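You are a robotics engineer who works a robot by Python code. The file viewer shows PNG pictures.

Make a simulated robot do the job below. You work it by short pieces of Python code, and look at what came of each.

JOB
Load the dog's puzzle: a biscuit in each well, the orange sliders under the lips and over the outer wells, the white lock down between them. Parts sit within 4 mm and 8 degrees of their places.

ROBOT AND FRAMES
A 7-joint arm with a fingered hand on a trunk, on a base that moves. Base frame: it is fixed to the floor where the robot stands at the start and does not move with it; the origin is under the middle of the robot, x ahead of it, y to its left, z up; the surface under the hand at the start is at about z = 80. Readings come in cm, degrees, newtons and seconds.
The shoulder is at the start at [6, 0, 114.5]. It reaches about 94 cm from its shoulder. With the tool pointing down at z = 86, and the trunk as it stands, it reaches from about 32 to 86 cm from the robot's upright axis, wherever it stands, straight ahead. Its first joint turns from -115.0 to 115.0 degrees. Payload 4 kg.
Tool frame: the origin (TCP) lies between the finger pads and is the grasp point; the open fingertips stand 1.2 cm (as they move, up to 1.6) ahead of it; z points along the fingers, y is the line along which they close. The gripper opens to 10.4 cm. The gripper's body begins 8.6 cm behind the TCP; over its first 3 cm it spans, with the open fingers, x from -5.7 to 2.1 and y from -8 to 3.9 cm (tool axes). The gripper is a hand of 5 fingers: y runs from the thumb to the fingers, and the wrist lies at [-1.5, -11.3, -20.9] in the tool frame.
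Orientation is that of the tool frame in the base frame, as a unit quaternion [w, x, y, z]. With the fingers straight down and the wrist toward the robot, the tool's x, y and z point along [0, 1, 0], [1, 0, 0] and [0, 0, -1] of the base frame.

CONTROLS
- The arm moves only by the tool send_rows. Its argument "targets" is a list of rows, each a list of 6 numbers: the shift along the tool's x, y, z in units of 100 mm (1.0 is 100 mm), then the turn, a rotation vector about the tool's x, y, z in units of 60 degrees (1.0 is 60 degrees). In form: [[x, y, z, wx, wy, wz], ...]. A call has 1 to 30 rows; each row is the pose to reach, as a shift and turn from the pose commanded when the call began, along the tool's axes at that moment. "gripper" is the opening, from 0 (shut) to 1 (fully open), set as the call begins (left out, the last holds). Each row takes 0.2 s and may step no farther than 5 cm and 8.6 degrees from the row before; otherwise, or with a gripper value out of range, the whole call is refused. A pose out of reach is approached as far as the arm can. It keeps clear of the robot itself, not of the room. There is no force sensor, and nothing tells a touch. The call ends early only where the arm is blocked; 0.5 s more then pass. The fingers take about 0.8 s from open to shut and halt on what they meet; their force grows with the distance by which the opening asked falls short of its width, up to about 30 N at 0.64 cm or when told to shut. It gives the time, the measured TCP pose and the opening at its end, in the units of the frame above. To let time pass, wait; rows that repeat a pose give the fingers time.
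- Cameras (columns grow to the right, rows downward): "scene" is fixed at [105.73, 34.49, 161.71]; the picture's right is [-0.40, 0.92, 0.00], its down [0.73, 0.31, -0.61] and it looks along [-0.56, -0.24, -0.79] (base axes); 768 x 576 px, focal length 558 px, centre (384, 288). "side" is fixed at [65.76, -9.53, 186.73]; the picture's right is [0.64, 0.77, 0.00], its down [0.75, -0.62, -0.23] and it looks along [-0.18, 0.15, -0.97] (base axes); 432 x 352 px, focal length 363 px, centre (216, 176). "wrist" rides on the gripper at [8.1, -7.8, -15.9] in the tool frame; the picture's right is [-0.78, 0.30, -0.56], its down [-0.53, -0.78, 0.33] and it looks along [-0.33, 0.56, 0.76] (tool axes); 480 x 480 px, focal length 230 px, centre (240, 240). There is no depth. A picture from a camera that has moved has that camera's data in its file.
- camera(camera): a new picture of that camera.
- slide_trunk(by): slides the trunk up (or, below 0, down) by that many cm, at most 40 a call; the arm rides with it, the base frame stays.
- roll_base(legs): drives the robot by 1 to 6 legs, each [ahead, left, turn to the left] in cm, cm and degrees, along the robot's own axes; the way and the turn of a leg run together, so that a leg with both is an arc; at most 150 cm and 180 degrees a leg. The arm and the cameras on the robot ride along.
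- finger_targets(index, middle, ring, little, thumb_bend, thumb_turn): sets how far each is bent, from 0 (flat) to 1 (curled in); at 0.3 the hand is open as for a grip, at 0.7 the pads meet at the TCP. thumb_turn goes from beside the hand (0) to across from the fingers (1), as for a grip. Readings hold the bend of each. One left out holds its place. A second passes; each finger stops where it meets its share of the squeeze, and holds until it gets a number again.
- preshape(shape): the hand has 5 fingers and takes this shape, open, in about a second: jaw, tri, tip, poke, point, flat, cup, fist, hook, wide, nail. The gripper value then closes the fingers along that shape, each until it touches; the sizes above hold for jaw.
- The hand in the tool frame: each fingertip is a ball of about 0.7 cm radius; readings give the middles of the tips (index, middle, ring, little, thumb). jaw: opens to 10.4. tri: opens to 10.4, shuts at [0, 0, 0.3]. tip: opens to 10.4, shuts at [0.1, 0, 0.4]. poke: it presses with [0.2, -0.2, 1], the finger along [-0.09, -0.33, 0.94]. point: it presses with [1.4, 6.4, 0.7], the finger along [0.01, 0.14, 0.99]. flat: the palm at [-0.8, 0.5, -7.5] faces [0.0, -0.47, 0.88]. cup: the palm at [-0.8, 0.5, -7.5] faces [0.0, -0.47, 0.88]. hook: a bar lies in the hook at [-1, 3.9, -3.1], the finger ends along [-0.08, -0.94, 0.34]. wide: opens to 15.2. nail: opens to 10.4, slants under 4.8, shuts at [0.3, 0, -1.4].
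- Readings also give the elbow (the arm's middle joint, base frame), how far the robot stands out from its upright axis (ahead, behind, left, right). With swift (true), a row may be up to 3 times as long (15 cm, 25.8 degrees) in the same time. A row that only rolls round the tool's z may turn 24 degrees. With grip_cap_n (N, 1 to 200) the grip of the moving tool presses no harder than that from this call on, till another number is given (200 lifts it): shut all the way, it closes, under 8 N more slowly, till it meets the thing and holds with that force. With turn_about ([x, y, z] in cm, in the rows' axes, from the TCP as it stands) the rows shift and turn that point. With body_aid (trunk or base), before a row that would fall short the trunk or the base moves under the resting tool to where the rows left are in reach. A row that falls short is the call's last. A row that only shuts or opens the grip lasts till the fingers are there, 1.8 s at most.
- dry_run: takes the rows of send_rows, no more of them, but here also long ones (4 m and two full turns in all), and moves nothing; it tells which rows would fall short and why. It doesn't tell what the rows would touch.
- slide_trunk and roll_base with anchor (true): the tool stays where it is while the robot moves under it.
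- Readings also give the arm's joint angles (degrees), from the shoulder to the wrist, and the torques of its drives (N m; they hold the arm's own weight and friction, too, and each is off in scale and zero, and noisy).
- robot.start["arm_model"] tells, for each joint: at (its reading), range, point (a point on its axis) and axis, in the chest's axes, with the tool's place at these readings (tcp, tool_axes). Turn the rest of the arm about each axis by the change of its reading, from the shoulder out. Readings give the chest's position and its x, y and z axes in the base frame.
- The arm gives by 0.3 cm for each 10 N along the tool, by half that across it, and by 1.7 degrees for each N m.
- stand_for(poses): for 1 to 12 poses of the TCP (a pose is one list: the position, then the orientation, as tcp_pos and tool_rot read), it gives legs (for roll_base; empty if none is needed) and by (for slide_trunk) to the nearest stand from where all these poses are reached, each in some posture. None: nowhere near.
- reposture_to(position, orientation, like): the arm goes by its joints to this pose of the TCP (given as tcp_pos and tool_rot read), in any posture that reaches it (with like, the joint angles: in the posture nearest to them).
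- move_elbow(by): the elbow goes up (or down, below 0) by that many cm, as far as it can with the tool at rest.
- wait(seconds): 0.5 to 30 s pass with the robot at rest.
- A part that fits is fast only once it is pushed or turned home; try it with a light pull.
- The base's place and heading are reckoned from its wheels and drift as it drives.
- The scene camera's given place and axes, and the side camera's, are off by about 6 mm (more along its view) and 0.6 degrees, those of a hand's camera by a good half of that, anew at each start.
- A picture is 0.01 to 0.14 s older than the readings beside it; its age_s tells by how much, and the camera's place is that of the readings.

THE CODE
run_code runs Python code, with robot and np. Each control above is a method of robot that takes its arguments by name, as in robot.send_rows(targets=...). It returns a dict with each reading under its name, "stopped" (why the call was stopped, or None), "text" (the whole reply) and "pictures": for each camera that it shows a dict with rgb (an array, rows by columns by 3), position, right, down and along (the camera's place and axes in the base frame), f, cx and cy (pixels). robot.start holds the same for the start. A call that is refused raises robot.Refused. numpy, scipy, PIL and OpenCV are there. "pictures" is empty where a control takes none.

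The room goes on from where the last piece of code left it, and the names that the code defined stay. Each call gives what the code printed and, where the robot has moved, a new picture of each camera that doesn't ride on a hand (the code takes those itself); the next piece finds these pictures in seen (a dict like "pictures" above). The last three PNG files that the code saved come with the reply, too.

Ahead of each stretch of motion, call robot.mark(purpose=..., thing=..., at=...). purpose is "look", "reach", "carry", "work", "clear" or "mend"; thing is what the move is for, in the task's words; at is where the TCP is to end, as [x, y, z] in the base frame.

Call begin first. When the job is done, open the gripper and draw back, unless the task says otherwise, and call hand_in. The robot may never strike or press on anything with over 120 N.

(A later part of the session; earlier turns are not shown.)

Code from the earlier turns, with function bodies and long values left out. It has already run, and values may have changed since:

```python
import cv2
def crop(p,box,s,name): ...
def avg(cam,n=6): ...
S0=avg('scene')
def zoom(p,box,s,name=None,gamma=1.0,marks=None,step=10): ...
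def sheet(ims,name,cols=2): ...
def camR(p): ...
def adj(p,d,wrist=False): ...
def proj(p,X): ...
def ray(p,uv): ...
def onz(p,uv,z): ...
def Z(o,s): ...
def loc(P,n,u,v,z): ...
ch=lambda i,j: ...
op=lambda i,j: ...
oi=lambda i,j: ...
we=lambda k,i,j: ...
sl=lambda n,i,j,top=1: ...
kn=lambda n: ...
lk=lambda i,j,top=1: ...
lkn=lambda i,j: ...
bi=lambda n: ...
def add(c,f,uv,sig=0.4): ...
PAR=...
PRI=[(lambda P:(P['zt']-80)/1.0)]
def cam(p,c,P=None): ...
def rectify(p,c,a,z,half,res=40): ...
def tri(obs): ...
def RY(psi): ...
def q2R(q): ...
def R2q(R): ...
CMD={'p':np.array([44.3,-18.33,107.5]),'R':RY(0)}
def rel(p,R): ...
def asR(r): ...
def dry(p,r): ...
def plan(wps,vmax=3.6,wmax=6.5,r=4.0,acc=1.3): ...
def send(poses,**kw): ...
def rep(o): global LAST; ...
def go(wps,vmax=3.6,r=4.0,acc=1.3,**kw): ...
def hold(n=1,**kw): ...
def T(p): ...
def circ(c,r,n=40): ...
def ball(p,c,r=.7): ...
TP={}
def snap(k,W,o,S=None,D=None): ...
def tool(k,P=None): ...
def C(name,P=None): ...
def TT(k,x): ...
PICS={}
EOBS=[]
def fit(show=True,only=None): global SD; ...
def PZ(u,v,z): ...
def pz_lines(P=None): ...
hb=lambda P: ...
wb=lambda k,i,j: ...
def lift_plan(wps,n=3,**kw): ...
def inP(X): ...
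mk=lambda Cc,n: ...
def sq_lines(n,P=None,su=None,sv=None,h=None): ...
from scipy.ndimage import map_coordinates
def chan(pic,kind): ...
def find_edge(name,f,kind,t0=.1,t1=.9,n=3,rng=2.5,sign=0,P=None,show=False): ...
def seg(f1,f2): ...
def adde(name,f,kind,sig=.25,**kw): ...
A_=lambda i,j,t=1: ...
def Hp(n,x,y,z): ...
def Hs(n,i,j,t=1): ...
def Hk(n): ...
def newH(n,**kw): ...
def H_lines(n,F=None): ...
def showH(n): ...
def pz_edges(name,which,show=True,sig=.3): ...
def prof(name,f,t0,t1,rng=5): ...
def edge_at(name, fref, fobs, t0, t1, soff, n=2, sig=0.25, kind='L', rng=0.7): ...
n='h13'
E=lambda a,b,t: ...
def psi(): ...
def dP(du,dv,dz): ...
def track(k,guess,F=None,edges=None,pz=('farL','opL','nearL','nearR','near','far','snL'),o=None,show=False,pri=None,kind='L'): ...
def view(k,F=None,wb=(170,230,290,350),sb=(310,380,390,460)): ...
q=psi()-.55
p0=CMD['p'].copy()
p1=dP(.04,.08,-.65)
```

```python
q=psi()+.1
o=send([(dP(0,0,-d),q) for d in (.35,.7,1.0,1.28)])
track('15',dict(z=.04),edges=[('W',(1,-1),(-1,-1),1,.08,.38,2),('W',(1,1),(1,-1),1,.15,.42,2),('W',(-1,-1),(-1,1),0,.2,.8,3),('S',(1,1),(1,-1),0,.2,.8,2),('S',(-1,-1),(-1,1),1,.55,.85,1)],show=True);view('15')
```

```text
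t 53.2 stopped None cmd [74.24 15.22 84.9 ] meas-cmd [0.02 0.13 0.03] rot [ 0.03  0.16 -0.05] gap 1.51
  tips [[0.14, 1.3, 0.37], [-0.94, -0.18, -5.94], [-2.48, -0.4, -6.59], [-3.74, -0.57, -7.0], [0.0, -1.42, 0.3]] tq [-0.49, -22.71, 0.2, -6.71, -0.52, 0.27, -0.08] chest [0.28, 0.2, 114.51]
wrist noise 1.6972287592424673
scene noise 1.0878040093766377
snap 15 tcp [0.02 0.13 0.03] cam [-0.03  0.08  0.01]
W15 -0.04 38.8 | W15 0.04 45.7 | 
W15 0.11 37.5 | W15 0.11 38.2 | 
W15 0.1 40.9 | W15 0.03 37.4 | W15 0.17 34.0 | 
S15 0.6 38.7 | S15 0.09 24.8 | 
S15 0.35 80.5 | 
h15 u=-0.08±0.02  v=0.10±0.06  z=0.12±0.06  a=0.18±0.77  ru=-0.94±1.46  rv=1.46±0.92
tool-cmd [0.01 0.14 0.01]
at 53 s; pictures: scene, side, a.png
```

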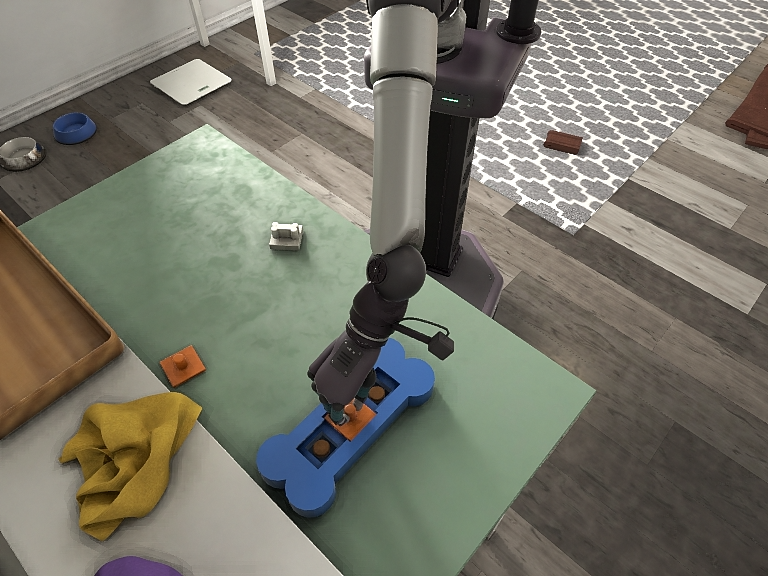

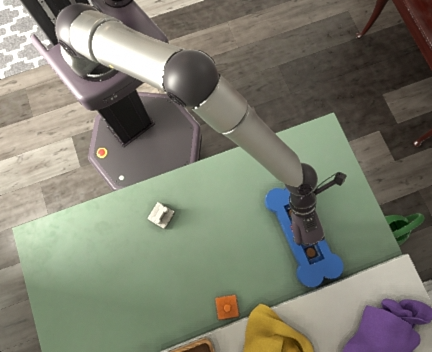

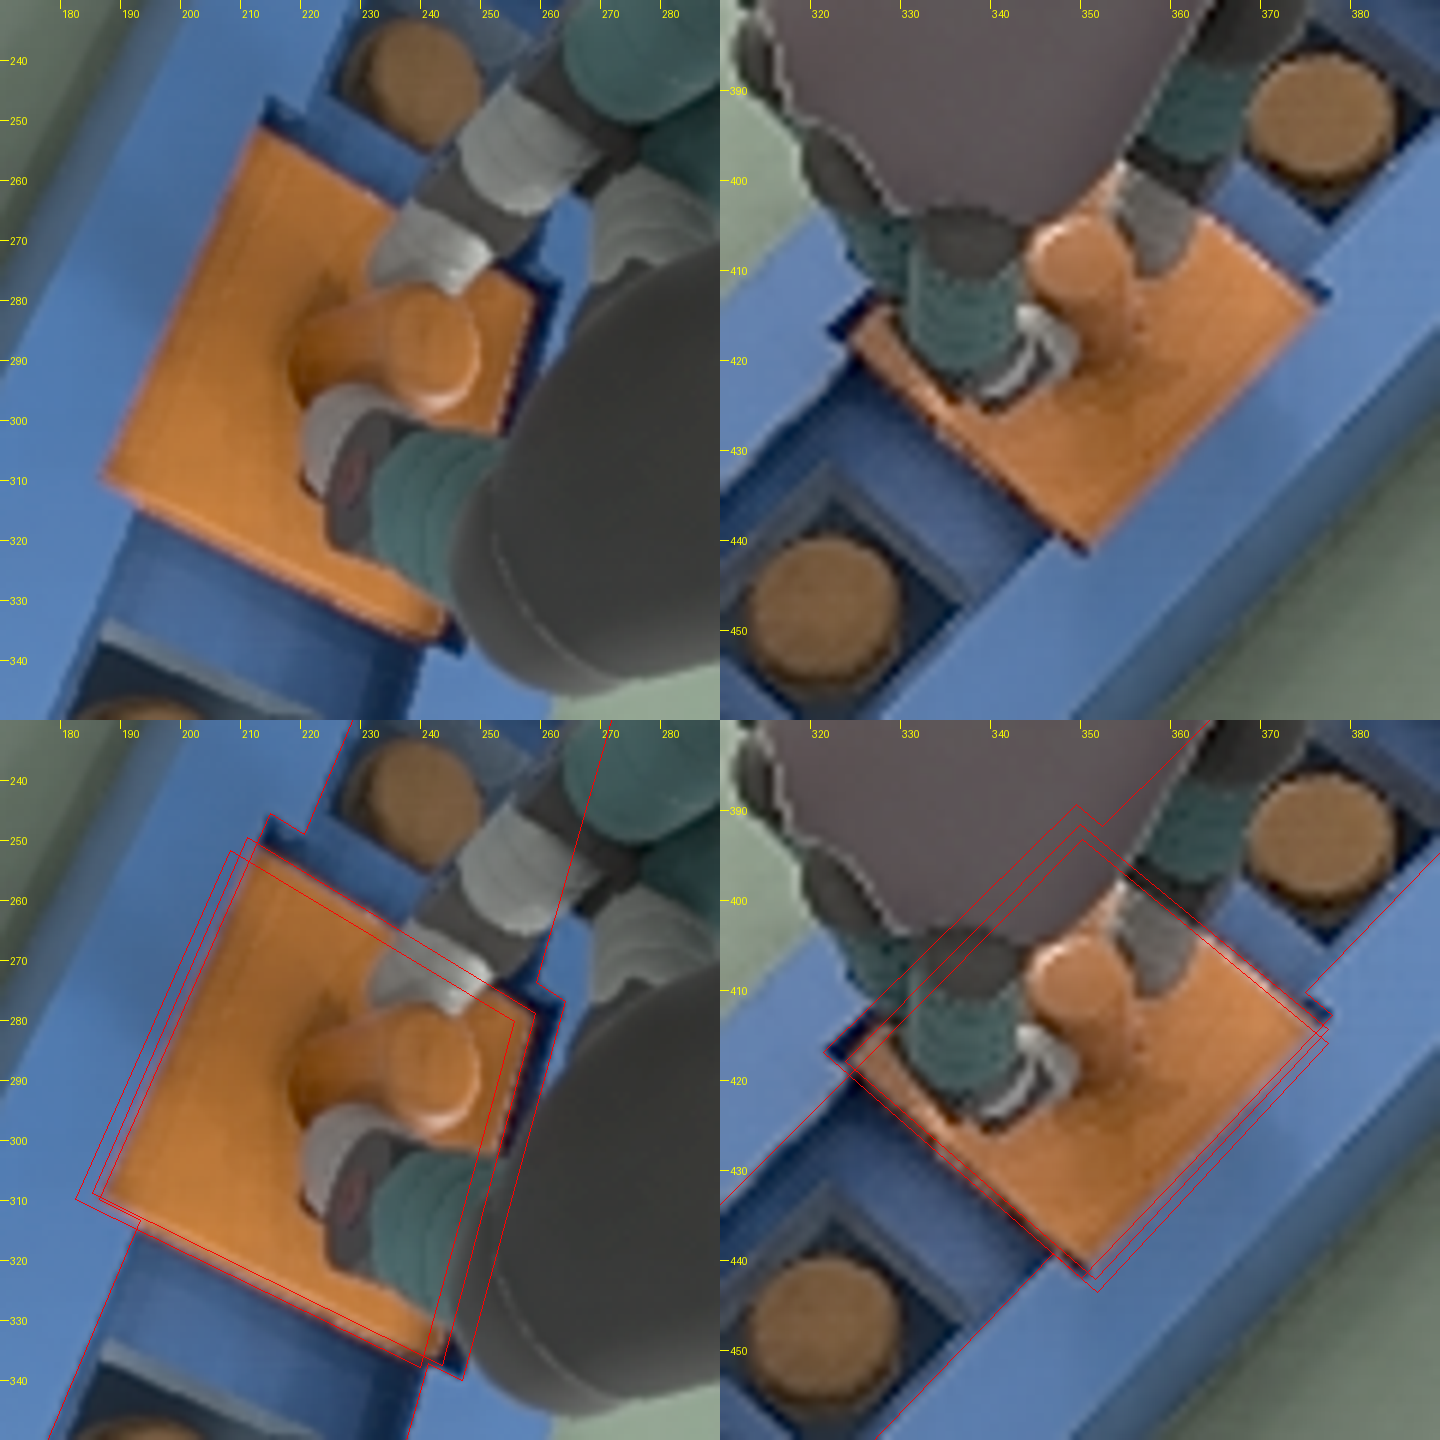

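```python
q=psi()
robot.mark(purpose='work',thing='slide the first orange slider under the lips over the far well',at=list(dP(6.05,-.04,-.08)))
o=send([(dP(du,-.04,-.08),q) for du in (.1,.45,.85,1.2)])
Sx=avg('scene',4);Wx=avg('wrist',6);snap('16',Wx,o,Sx)
def pz_shift(S):
    # shift of the puzzle in the scene picture against the first picture (near lobes and far lobes)
    out=[]
    for b in [(400,350,445,410),(280,480,345,525)]:
        x0,y0,x1,y1=b;f=lambda p:(lambda a:(a[...,2]-a[...,0]).astype(np.float32))(p['rgb'][y0:y1,x0:x1].astype(float))
        M=np.eye(2,3,dtype=np.float32)
        try: cc,M=cv2.findTransformECC(f(S0),f(S),M,cv2.MOTION_TRANSLATION);out.append((M[:,2].round(2).tolist(),round(cc,3)))
        except Exception as e: out.append(None)
    return out
print(pz_shift(Sx))
sheet([zoom(Wx,(170,230,290,350),6,gamma=.7),zoom(Sx,(305,385,385,465),9,gamma=.7)],'a.png')
```

```text
t 54.4 stopped None cmd [75.37 14.81 84.82] meas-cmd [0.03 0.07 0.  ] rot [-0.07  0.09 -0.3 ] gap 1.57
  tips [[0.05, 1.29, 0.31], [-0.94, -0.18, -5.94], [-2.48, -0.4, -6.59], [-3.74, -0.57, -7.0], [0.0, -1.42, 0.3]] tq [0.6, -21.67, 0.85, -6.57, -0.37, 0.12, -0.16] chest [0.26, 0.19, 114.51]
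scene noise 1.087565550495689
wrist noise 1.2204180612446742
snap 16 tcp [0.03 0.07 0.  ] cam [-0.12  0.15 -0.05]
[([-0.019999999552965164, 0.029999999329447746], 1.0), ([0.1599999964237213, 0.09000000357627869], 0.999)]
at 54 s; pictures: scene, side, a.png
```

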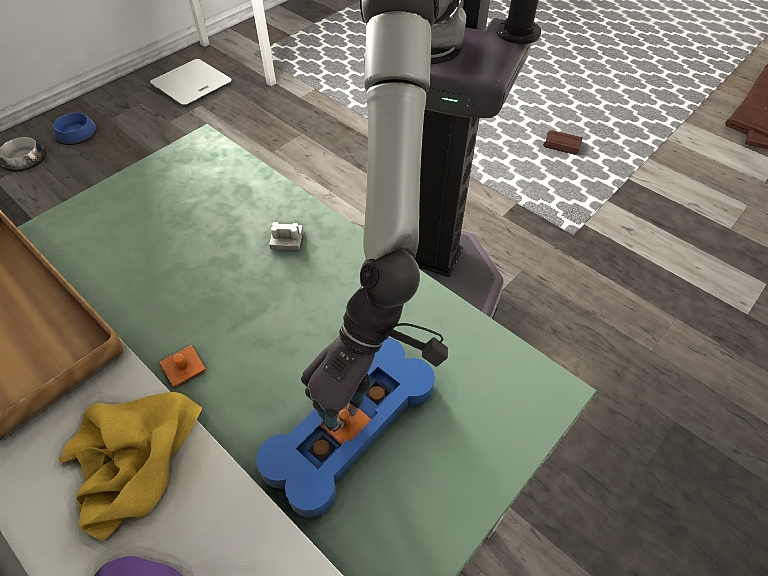

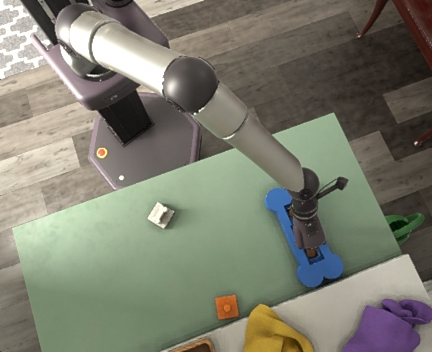

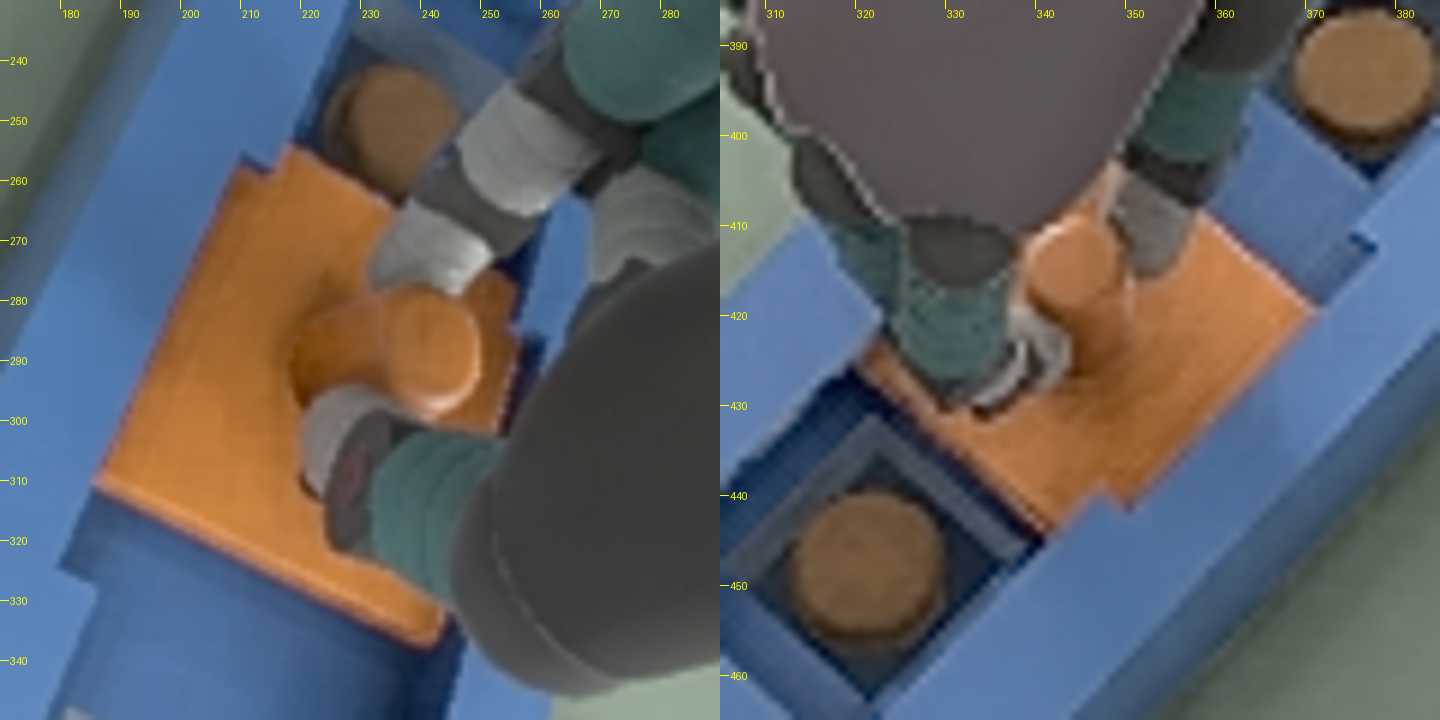

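```python
o=go([(dP(4.87,0,0),q)],vmax=.9,acc=.4)
Sx=avg('scene',4);Wx=avg('wrist',8);snap('17',Wx,o,Sx)
print(pz_shift(Sx))
track('17',dict(u=6.0,z=0.),pz=('opL','nearL','nearR','near','snL'),edges=[('W',(-1,-1),(-1,1),0,.25,.8,3),('S',(-1,-1),(-1,1),1,.55,.8,1)],show=True)
view('17',sb=(280,410,360,490))
```

```text
t 56.6 stopped None cmd [80.   13.32 84.82] meas-cmd [ 0.01  0.07 -0.09] rot [-0.07  0.09 -0.05] gap 1.57
  tips [[0.13, 1.19, 0.38], [-0.94, -0.18, -5.94], [-2.48, -0.4, -6.59], [-3.74, -0.57, -7.0], [0.04, -1.53, 0.36]] tq [0.62, -22.48, 1.1, -6.82, -0.33, 0.14, -0.15] chest [0.26, 0.18, 114.51]
scene noise 1.0889737550224456
wrist noise 2.682922877666743
snap 17 tcp [ 0.01  0.07 -0.09] cam [-0.18  0.13 -0.06]
[([2.859999895095825, 0.7099999785423279], 0.614), ([0.05000000074505806, 0.20999999344348907], 0.999)]
code20:21: RuntimeWarning: invalid value encountered in scalar divide
  wv=np.clip(gg-.6*gg[j],0,None)*(np.abs(sg-sg[j])<1.2);e=(wv*sg).sum()/wv.sum()
Traceback (most recent call last):
  File "code29", line 5, in <module>
    track('17',dict(u=6.0,z=0.),pz=('opL','nearL','nearR','near','snL'),edges=[('W',(-1,-1),(-1,1),0,.25,.8,3),('S',(-1,-1),(-1,1),1,.55,.8,1)],show=True)
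    ~~~~~^^^^^^^^^^^^^^^^^^^^^^^^^^^^^^^^^^^^^^^^^^^^^^^^^^^^^^^^^^^^^^^^^^^^^^^^^^^^^^^^^^^^^^^^^^^^^^^^^^^^^^^^^^^^^^^^^^^^^^^^^^^^^^^^^^^^^^^^^^^^^^^^^
  File "code26", line 17, in track
    if it==0: fit(False,only)
              ~~~^^^^^^^^^^^^
  File "code9", line 38, in fit
    o=least_squares(res,[PAR[k] for k in keys],loss='soft_l1',f_scale=1.5,max_nfev=25)
ValueError: Residuals are not finite in the initial point.
at 57 s; pictures: scene, side
```

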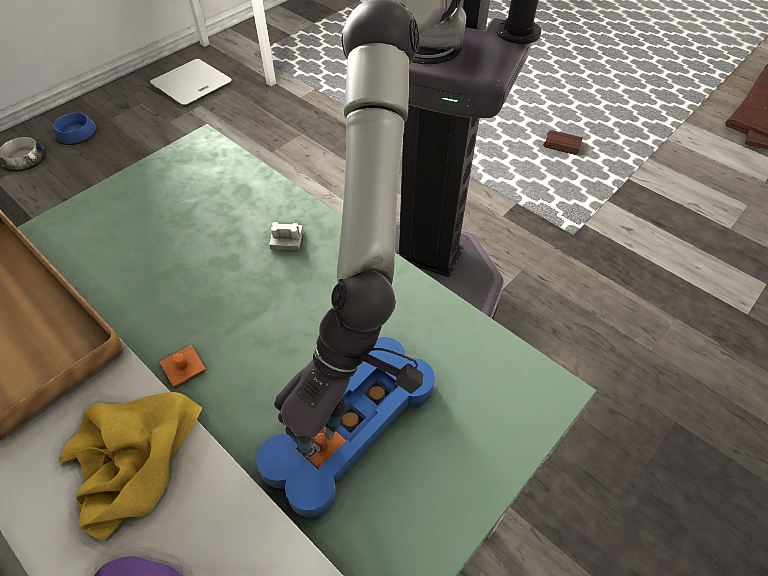

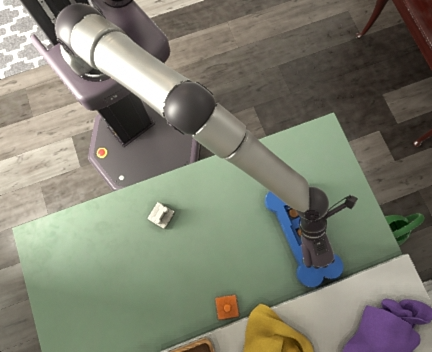

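```python
EOBS[:]=[e for e in EOBS if e[0] not in('W17','S17')];PRI.pop()
track('17',dict(u=6.0,z=0.),pz=('opL','nearL','snL',('farL',.1,.9)),edges=[('W',(-1,-1),(-1,1),0,.25,.8,3),('S',(-1,-1),(-1,1),1,.55,.8,1)],show=True)
view('17',sb=(280,410,360,490))
```

```text
W17 nan 0.0 | W17 nan 0.0 | W17 nan 0.0 | 
S17 -0.73 0.7 | 
Traceback (most recent call last):
  File "code30", line 3, in <module>
    track('17',dict(u=6.0,z=0.),pz=('opL','nearL','snL',('farL',.1,.9)),edges=[('W',(-1,-1),(-1,1),0,.25,.8,3),('S',(-1,-1),(-1,1),1,.55,.8,1)],show=True)
    ~~~~~^^^^^^^^^^^^^^^^^^^^^^^^^^^^^^^^^^^^^^^^^^^^^^^^^^^^^^^^^^^^^^^^^^^^^^^^^^^^^^^^^^^^^^^^^^^^^^^^^^^^^^^^^^^^^^^^^^^^^^^^^^^^^^^^^^^^^^^^^^^^^^^^^
  File "code26", line 20, in track
    fit(False,only)
    ~~~^^^^^^^^^^^^
  File "code9", line 38, in fit
    o=least_squares(res,[PAR[k] for k in keys],loss='soft_l1',f_scale=1.5,max_nfev=25)
ValueError: Residuals are not finite in the initial point.
at 57 s; pictures: none, as the robot has not moved
```

```python
EOBS[:]=[e for e in EOBS if e[0] not in('W17','S17')];PRI.pop()
for i in range(6): PAR[f't17_{i}']=0.
PRI.append(lambda P:np.array([P['h17v']/.08,P['h17a']/1.,(P['h17u']-6)/1]))
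track('17',dict(u=6.0,z=0.),pz=('opL','nearL','snL','farL'),edges=[('W',(-1,-1),(-1,1),0,.25,.8,3),('S',(-1,-1),(-1,1),1,.55,.8,1)],show=True)
view('17',sb=(280,410,360,490))
```

```text
W17 -0.06 28.5 | W17 -0.05 27.4 | W17 -0.05 29.1 | 
S17 -0.01 68.7 | 
h17 u=5.94±0.03  v=0.00±0.08  z=0.02±0.09  a=0.14±0.65  ru=-0.05±1.43  rv=0.05±1.46
tool-cmd [-0.06  0.12 -0.08]
at 57 s; pictures: a.png
```

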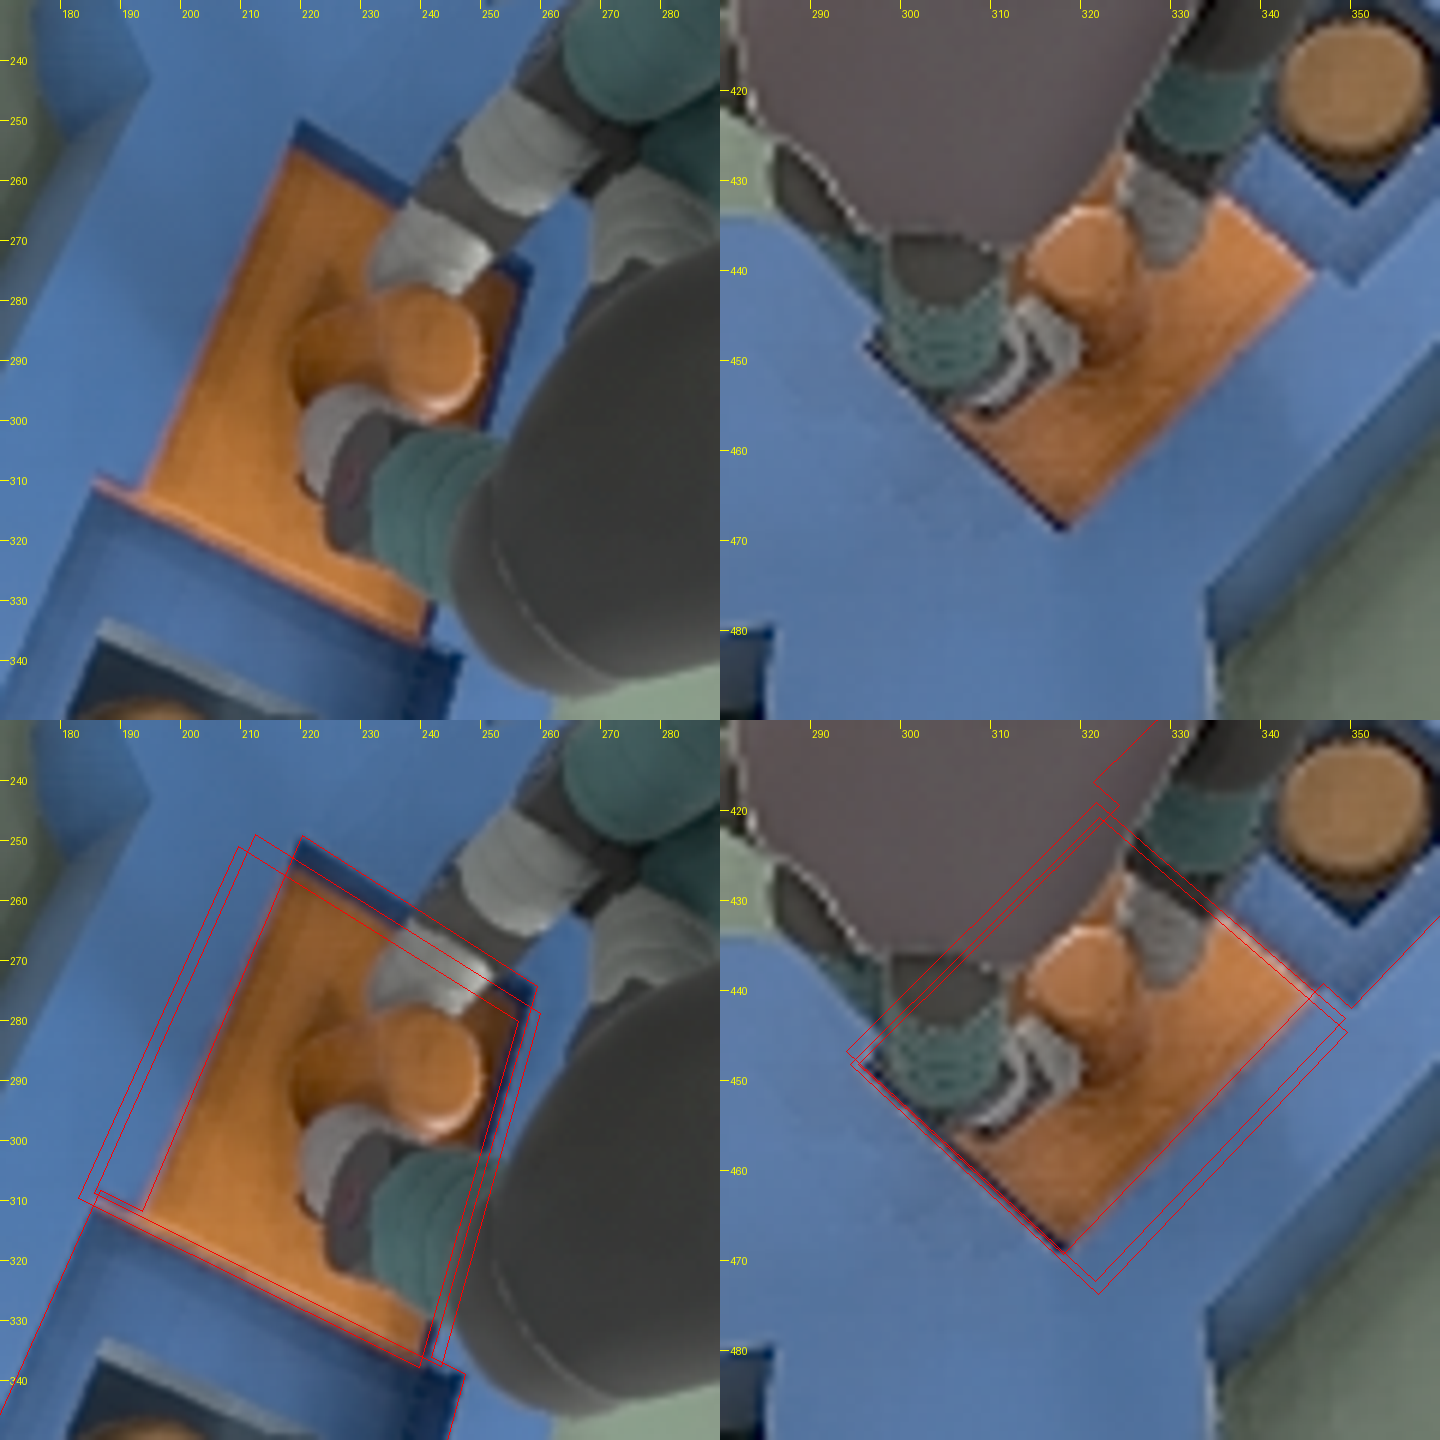

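```python
print('cloth corner',tri([(C('S0'),(201,412)),(C('W0'),(189,151))]),tri([(C('S0'),(102,539)),(C('W0'),(249,160))]))
robot.mark(purpose='clear',thing='first orange slider',at=list(dP(0,0,4.5)))
o=hold(1,gripper=.3)
qb=PAR['Ba'];g=np.array([PAR['Bx'],PAR['By'],85.3])-RY(qb)@np.array([.03,-.1,0])-np.array([0,.03,0])
robot.mark(purpose='reach',thing='second orange slider',at=[g[0],g[1],82.35])
o=send(lift_plan([(dP(0,0,5),psi()),([74,-3,90],-25),([g[0]-.5,g[1],89.5],qb),(g,qb)],n=1,r=3.5,acc=1.1))
W18=avg('wrist',8);S18=avg('scene',4);D18=avg('side',3);snap('18',W18,o,S18,D18);print(pz_shift(S18))
zoom(W18,(150,200,320,370),6,'a.png',gamma=.8,marks=[proj(C('W18'),l) for l in sq_lines('B')])
sheet([zoom(S18,(120,280,240,400),6,gamma=.8),zoom(S18,(290,355,410,475),6,gamma=.8,marks=[proj(C('S18'),l) for l in H_lines('h17')[1:]])],'b.png')
```

```text
cloth corner [81.65231795 -6.97709876 80.54353103] [103.03166906 -19.14024481  71.13328429]
t 58.1 stopped None cmd [80.   13.32 84.82] meas-cmd [ 0.05  0.03 -0.06] rot [-0.07  0.09 -0.05] gap 3.32
  tips [[-0.05, 2.33, 0.4], [-0.75, -0.41, -4.71], [-2.42, -0.6, -5.62], [-3.57, -0.8, -6.22], [-0.02, -2.4, 0.31]] tq [0.07, -24.92, 0.94, -7.43, -0.47, 0.34, -0.1] chest [0.3, 0.18, 114.51]
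t 62.0 stopped None cmd [ 76.02 -14.66  85.3 ] meas-cmd [-0.04 -0.18 -0.02] rot [-0.16  0.04  0.07] gap 3.32
  tips [[-0.05, 2.33, 0.4], [-0.75, -0.41, -4.71], [-2.52, -0.72, -5.49], [-3.57, -0.8, -6.22], [-0.02, -2.4, 0.31]] tq [-0.54, -22.78, 1.2, -7.33, -0.31, 0.36, -0.07] chest [0.29, -0.01, 114.49]
wrist noise 1.1566331043645284
scene noise 1.0864927080558444
side noise 1.102279314512807
snap 18 tcp [-0.04 -0.18 -0.02] cam [-0.22  0.04 -0.05]
[([0.019999999552965164, -0.0], 1.0), ([-0.03999999910593033, 0.07000000029802322], 1.0)]
at 62 s; pictures: scene, side, a.png, b.png
```

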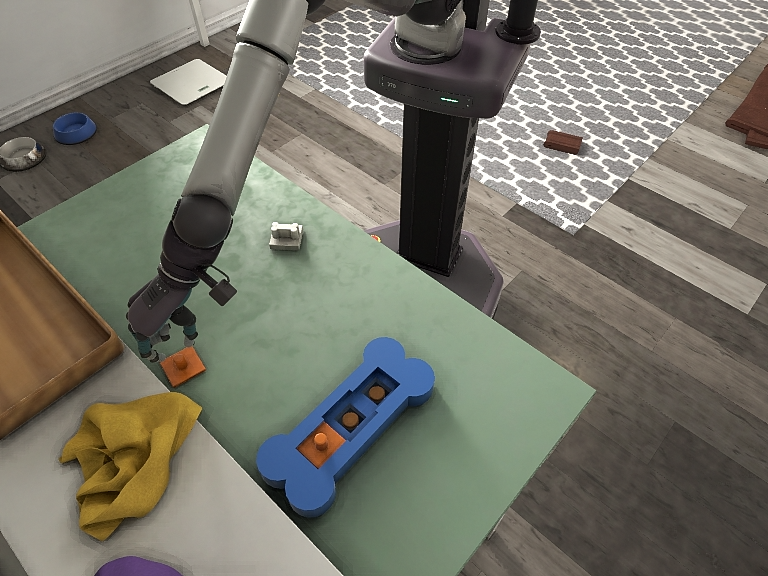

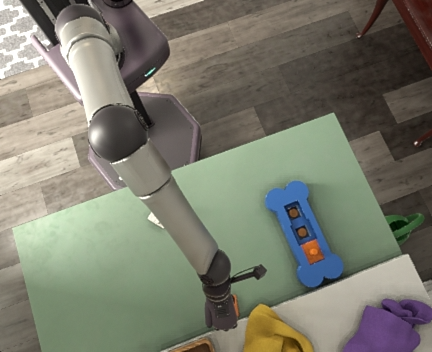

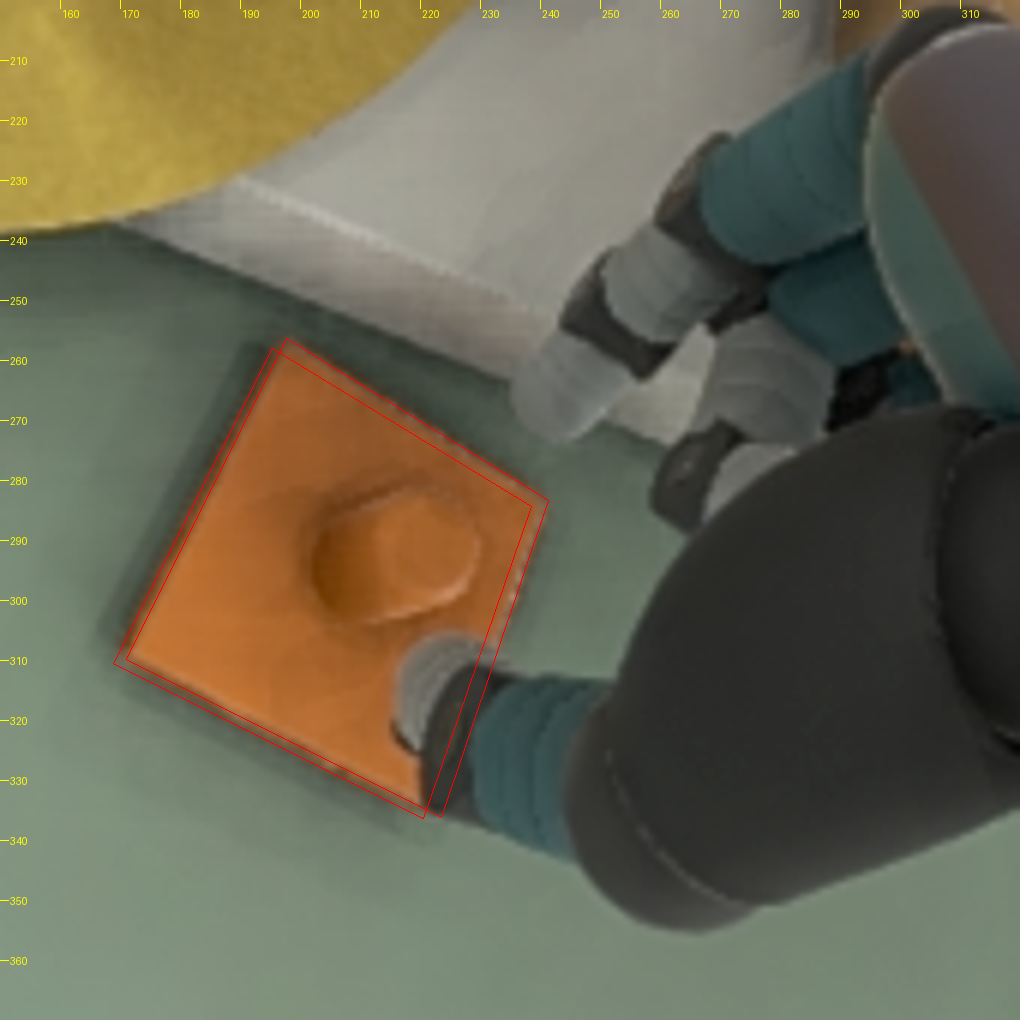

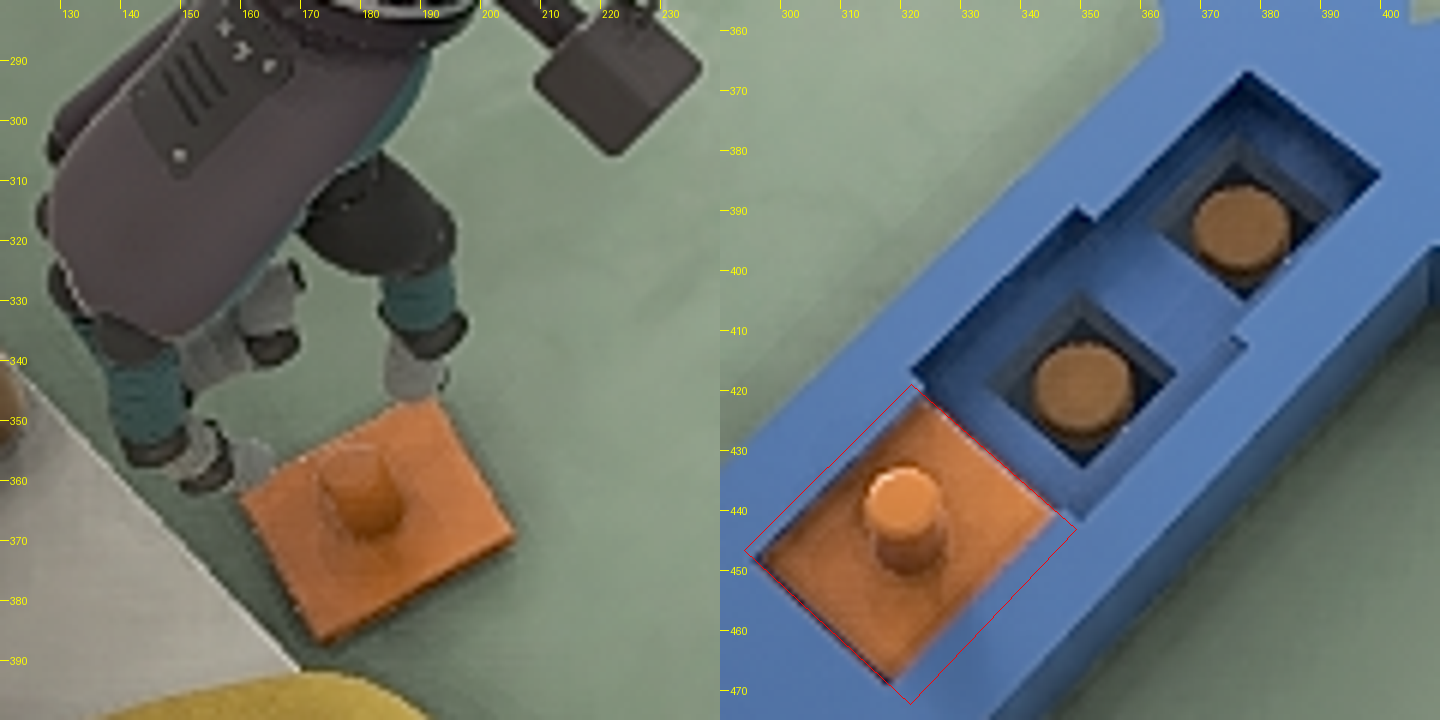

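```python
B_=lambda i,j,t=1:sl('B',i,j,t)
adde('W18',seg(B_(1,1),B_(1,-1)),'o',show=True,rng=1.5)
adde('W18',seg(B_(1,-1),B_(-1,-1)),'o',t1=.45,n=2,show=True,rng=1.5)
adde('W18',seg(B_(-1,1,0),B_(-1,-1,0)),'o',t1=.85,show=True,rng=1.5)
adde('W18',seg(B_(-1,1),B_(1,1)),'R',show=True,rng=1.5)
fit(False,lambda k:k[0]=='B' or k.startswith('t18_'))
print({k:round(PAR[k],2) for k in ['Bx','By','Ba']});off=tool('18')[0]-CMD['p'];print(off)
p,R=tool('18');n_=np.array([0.944,-0.33])
for lab,a,b in [('PIP',(146,353),(266,233)),('DIP',(154,357),(252,254)),('tip',(162,357.5),(243,266))]:
    X=tri([(C('S18'),a),(C('W18'),b)]);print(lab,(R.T@(X-p)).round(2),'n',round(X[:2]@n_,2),'z at grasp',round(X[2]-2.95,2))
print('step foot',onz(C('W18'),(200,250),80.12)[:2]@n_,[(z,round(onz(C('W18'),(210,239),z)[:2]@n_,2)) for z in (82.5,83,83.5)])
```

```text
W18 -0.17 21.2 | W18 -0.01 21.0 | W18 0.03 23.3 | 
W18 0.21 25.6 | W18 0.27 25.9 | 
W18 -0.95 -28.5 | W18 -0.78 -26.9 | W18 -0.68 -26.8 | 
W18 -0.46 40.4 | W18 -0.18 38.7 | W18 -0.04 38.4 | 
{'Bx': np.float64(75.96), 'By': np.float64(-14.56), 'Ba': np.float64(-30.85)}
[-0.18845724 -0.0302891   0.06552743]
PIP [ 0.86  3.63 -3.51] n 80.16 z at grasp 85.93
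DIP [ 0.12  3.03 -0.84] n 79.43 z at grasp 83.26
tip [0.1  2.1  0.19] n 78.52 z at grasp 82.23
step foot 80.86432970322358 [(82.5, np.float64(81.22)), (83, np.float64(80.94)), (83.5, np.float64(80.66))]
at 62 s; pictures: none, as the robot has not moved
```

```python
qb=PAR['Ba']
g=np.array([PAR['Bx'],PAR['By'],82.35])-RY(qb)@np.array([.05,-.08,0])-off*[.7,1,0]
robot.mark(purpose='reach',thing='second orange slider',at=list(g))
o=go([(g,qb)],vmax=1.4,acc=.7)
o=hold(1,gripper=0,grip_cap_n=10)
assert 1.1<o['finger_gap']<2.0
pa=PAR['pa']
tg=np.array([74.24,15.18,86.6])
robot.mark(purpose='carry',thing='second orange slider to the middle opening',at=[tg[0],tg[1],84.85])
o=send(lift_plan([([g[0]-1.0,g[1]+.3,89.5],qb),([73.5,0,90],-23),([tg[0],tg[1],89.8],pa-.3),(tg,pa-.3)],n=2,r=3,acc=1.0,vmax=3))
W19=avg('wrist',10);S19=avg('scene',5);snap('19',W19,o,S19)
newH('h19',z=1.75)
view('19')
```

```text
t 63.3 stopped None cmd [ 76.13 -14.61  82.35] meas-cmd [-0.04  0.05  0.05] rot [0.1  0.06 0.03] gap 3.32
  tips [[-0.05, 2.33, 0.4], [-0.75, -0.41, -4.71], [-2.52, -0.72, -5.49], [-3.57, -0.8, -6.22], [-0.02, -2.4, 0.31]] tq [-0.39, -23.1, 0.34, -6.96, -0.37, 0.47, -0.08] chest [0.3, -0.04, 114.49]
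t 64.7 stopped None cmd [ 76.13 -14.61  82.35] meas-cmd [-0.04  0.07  0.03] rot [-0.06  0.1   0.03] gap 1.6
  tips [[0.2, 1.26, 0.3], [-0.82, -0.37, -5.03], [-2.42, -0.73, -5.85], [-3.6, -0.75, -6.46], [0.06, -1.42, 0.19]] tq [0.08, -23.69, 0.63, -6.78, -0.33, 0.45, -0.09] chest [0.3, -0.03, 114.49]
t 68.6 stopped None cmd [74.24 15.18 86.6 ] meas-cmd [-0.05  0.09 -0.03] rot [-0.07  0.09 -0.07] gap 1.5
  tips [[0.2, 1.26, 0.3], [-0.8, -0.32, -5.91], [-2.49, -0.54, -6.49], [-3.73, -0.5, -6.97], [0.06, -1.42, 0.19]] tq [-0.29, -22.56, 0.18, -6.86, -0.48, 0.25, -0.09] chest [0.18, 0.14, 114.47]
wrist noise 1.9032635791638337
scene noise 1.0889976911688144
snap 19 tcp [-0.05  0.09 -0.03] cam [-0.09  0.22 -0.07]
at 69 s; pictures: scene, side, a.png
```

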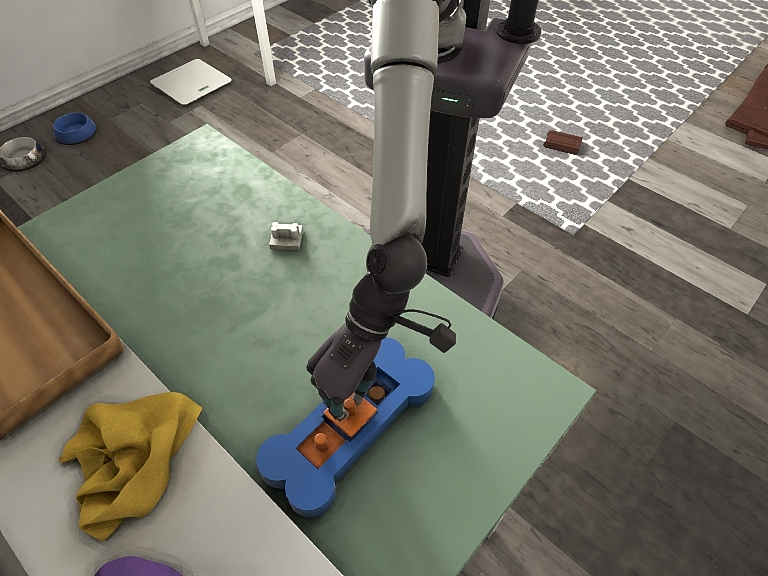

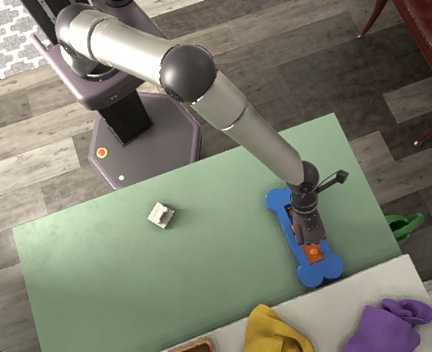

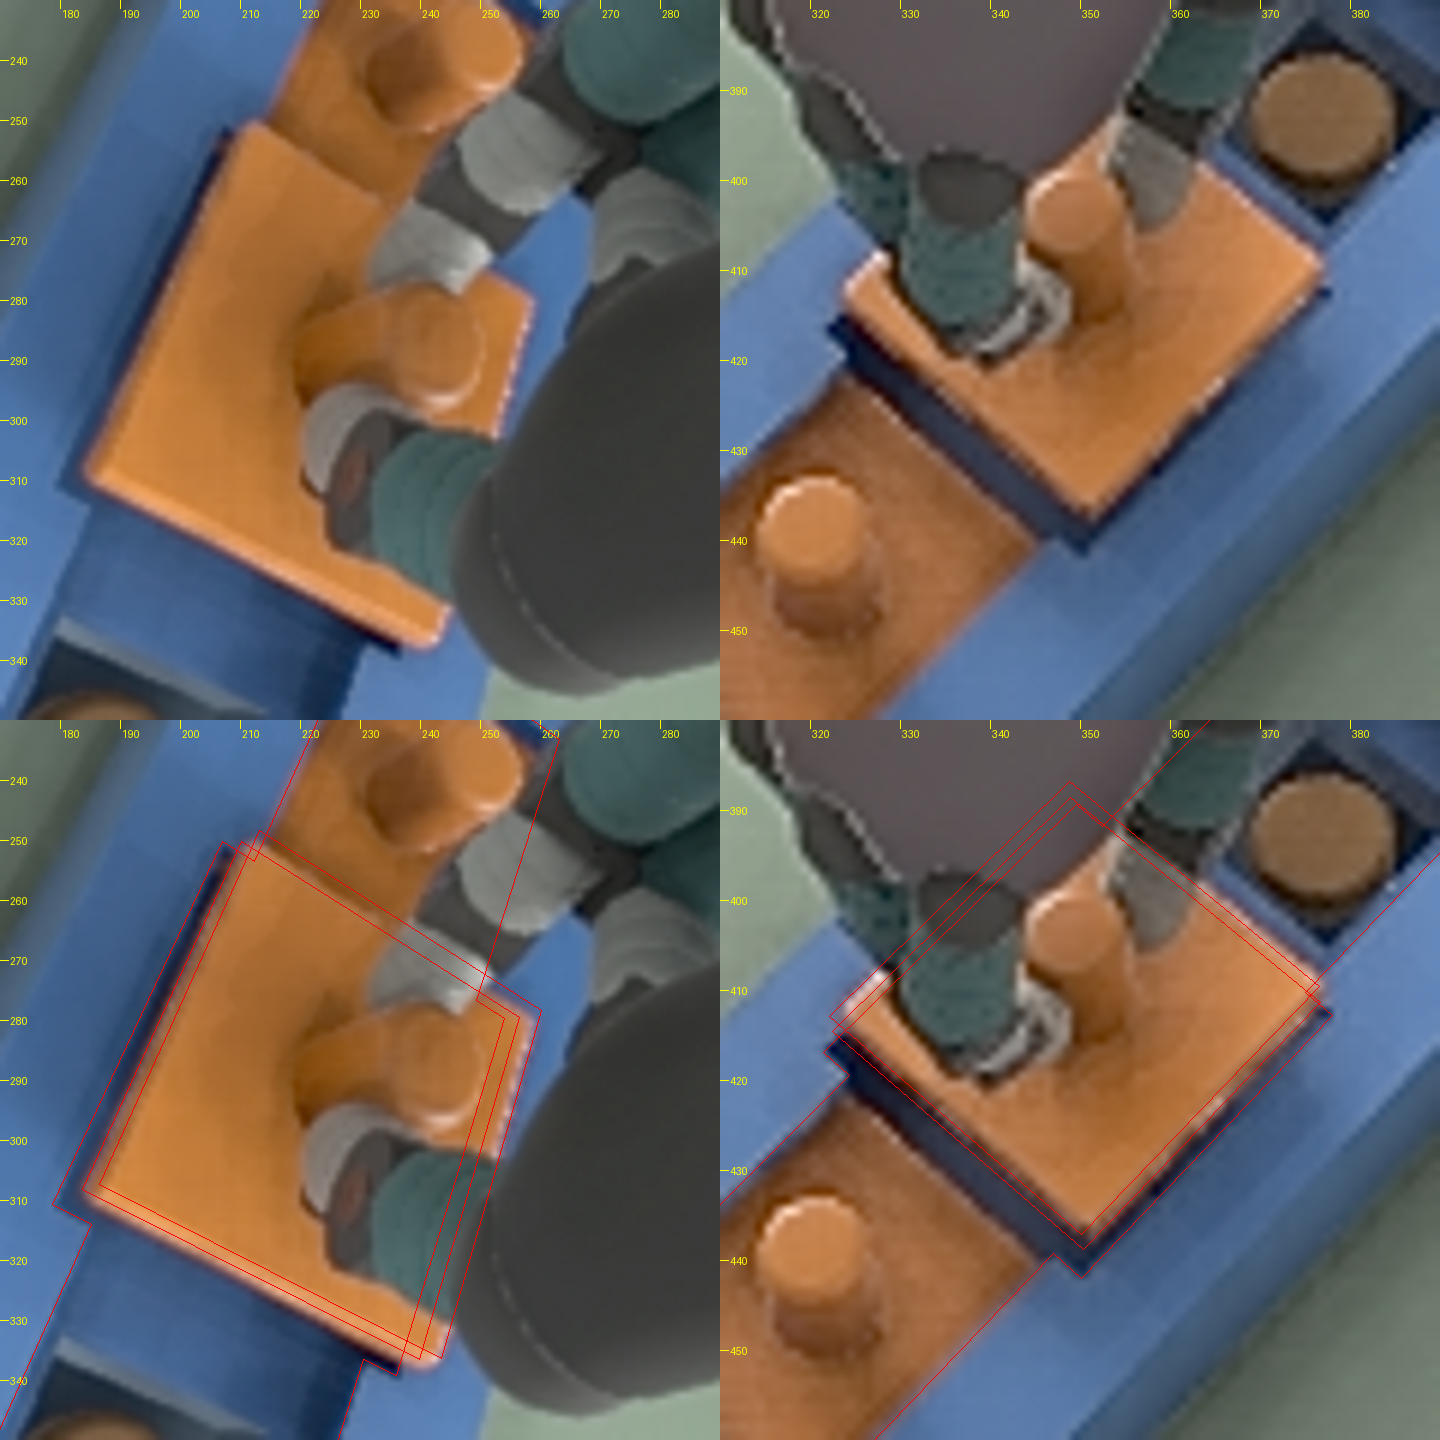

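```python
PZB=('opL','nearL','nearR','near','snL')
track('19',dict(u=-.15,v=.05,z=1.75),pz=PZB,show=True);view('19')
```

```text
W19 0.11 29.5 | W19 0.12 24.6 | 
W19 -0.01 48.0 | W19 0.15 44.8 | 
W19 0.14 75.3 | W19 0.19 69.4 | W19 0.07 62.6 | 
W19 -0.02 29.6 | W19 0.0 37.1 | W19 0.05 39.1 | 
S19 0.46 38.4 | S19 0.15 38.9 | 
S19 0.51 74.9 | 
S19 -0.01 51.4 | S19 0.14 52.9 | 
h19 u=-0.16±0.02  v=0.06±0.03  z=1.82±0.06  a=-0.52±0.44  ru=0.10±0.55  rv=3.18±0.85
tool-cmd [-0.04  0.19 -0.04]
at 69 s; pictures: a.png
```

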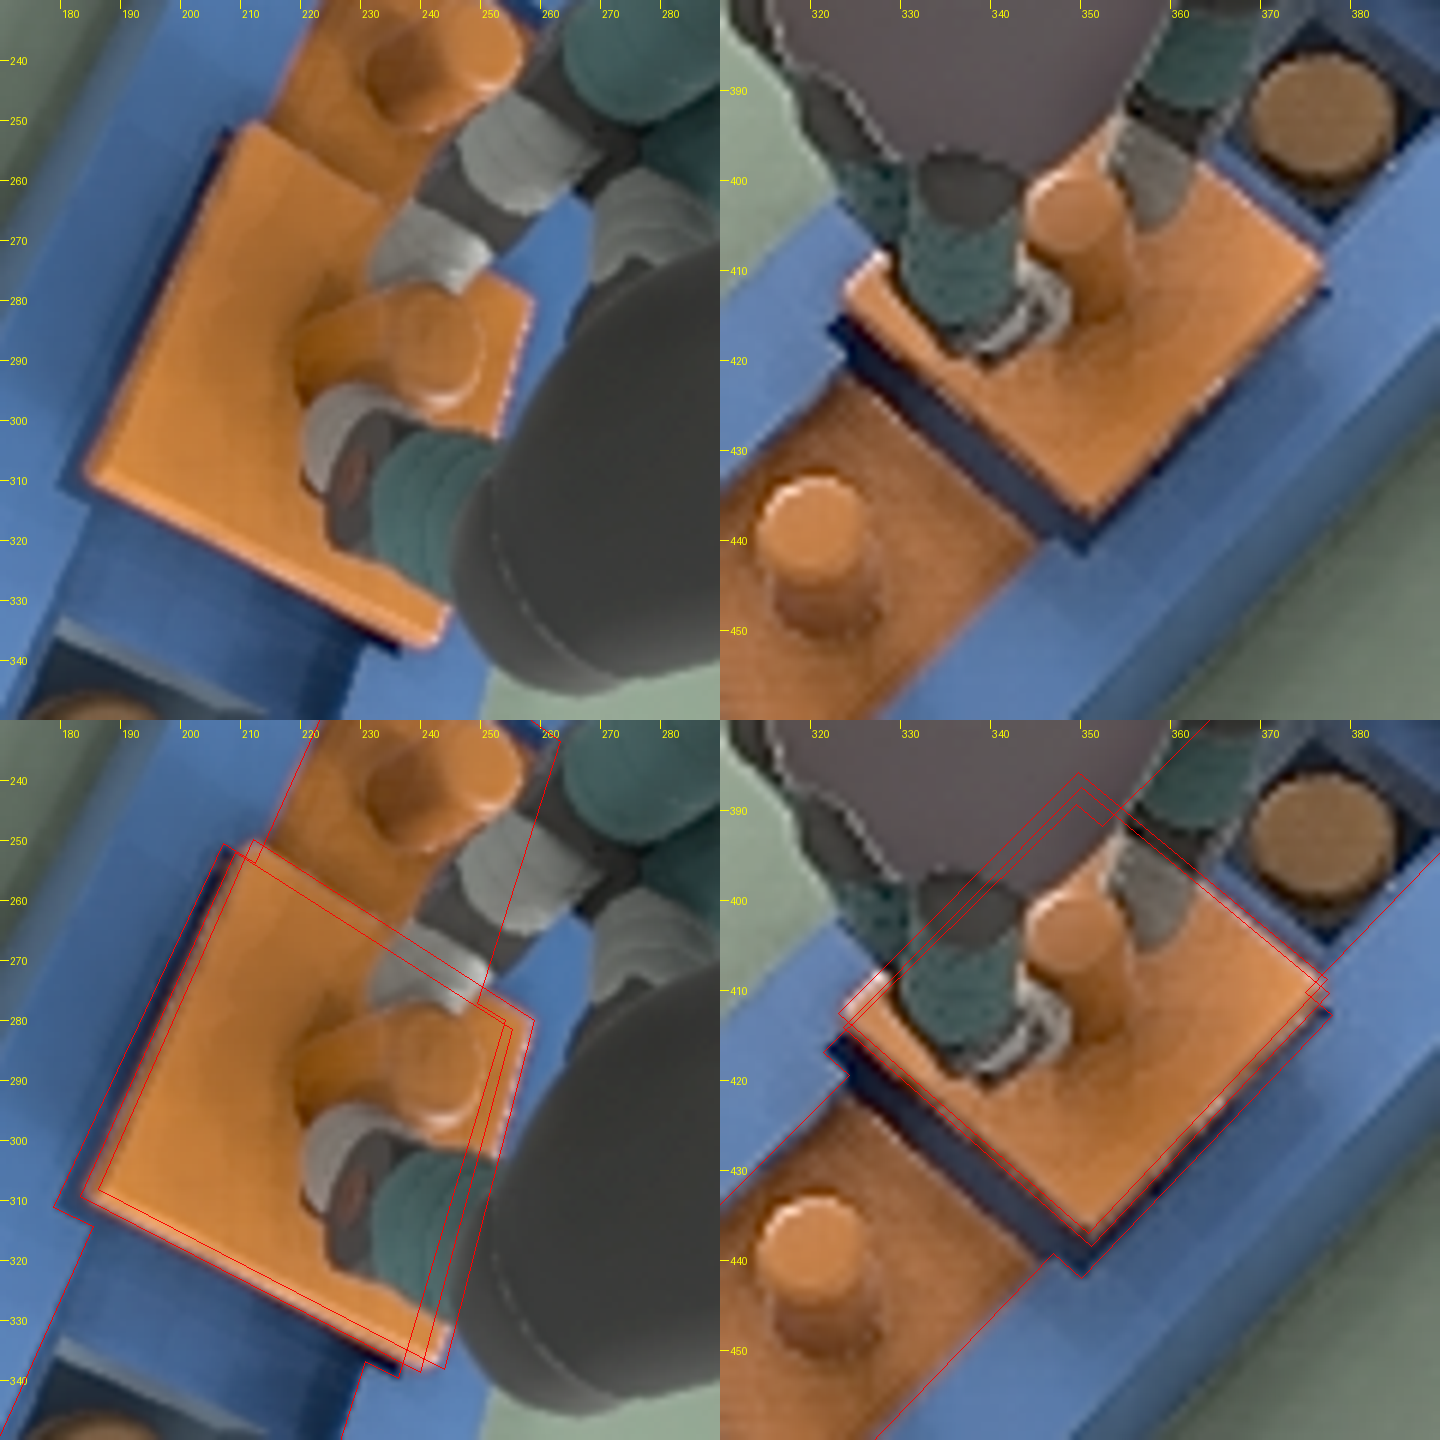

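```python
q=psi()+.35
p0=CMD['p'].copy();p1=dP(.16,-.06,-.48)
o=send([(p0+(p1-p0)*[.7,.7,.5],q),(p1,q)])
track('20',dict(z=1.33),pz=PZB,show=True);view('20')
```

```text
t 70.1 stopped None cmd [74.37 15.07 86.12] meas-cmd [-0.02 -0.01  0.  ] rot [-0.07  0.09  0.25] gap 1.5
  tips [[0.2, 1.26, 0.3], [-0.8, -0.32, -5.91], [-2.49, -0.54, -6.49], [-3.73, -0.5, -6.97], [0.06, -1.42, 0.19]] tq [0.49, -23.35, 0.48, -6.91, -0.44, 0.29, -0.15] chest [0.18, 0.14, 114.47]
wrist noise 1.7425514611569044
scene noise 1.0873420627481294
snap 20 tcp [-0.02 -0.01  0.  ] cam [-0.17  0.07 -0.14]
W20 0.09 34.8 | W20 0.13 30.7 | 
W20 -0.01 45.9 | W20 0.08 45.4 | 
W20 0.09 74.1 | W20 0.16 65.3 | W20 0.04 59.5 | 
W20 0.2 30.8 | W20 0.13 35.8 | W20 0.14 35.8 | 
S20 0.21 44.4 | S20 -0.01 44.3 | 
S20 0.21 77.7 | 
S20 0.19 28.8 | S20 0.1 58.8 | 
h20 u=0.02±0.02  v=-0.13±0.02  z=1.27±0.05  a=0.09±0.43  ru=-0.15±0.53  rv=2.70±0.80
tool-cmd [-0.08  0.08 -0.07]
at 70 s; pictures: scene, side, a.png
```

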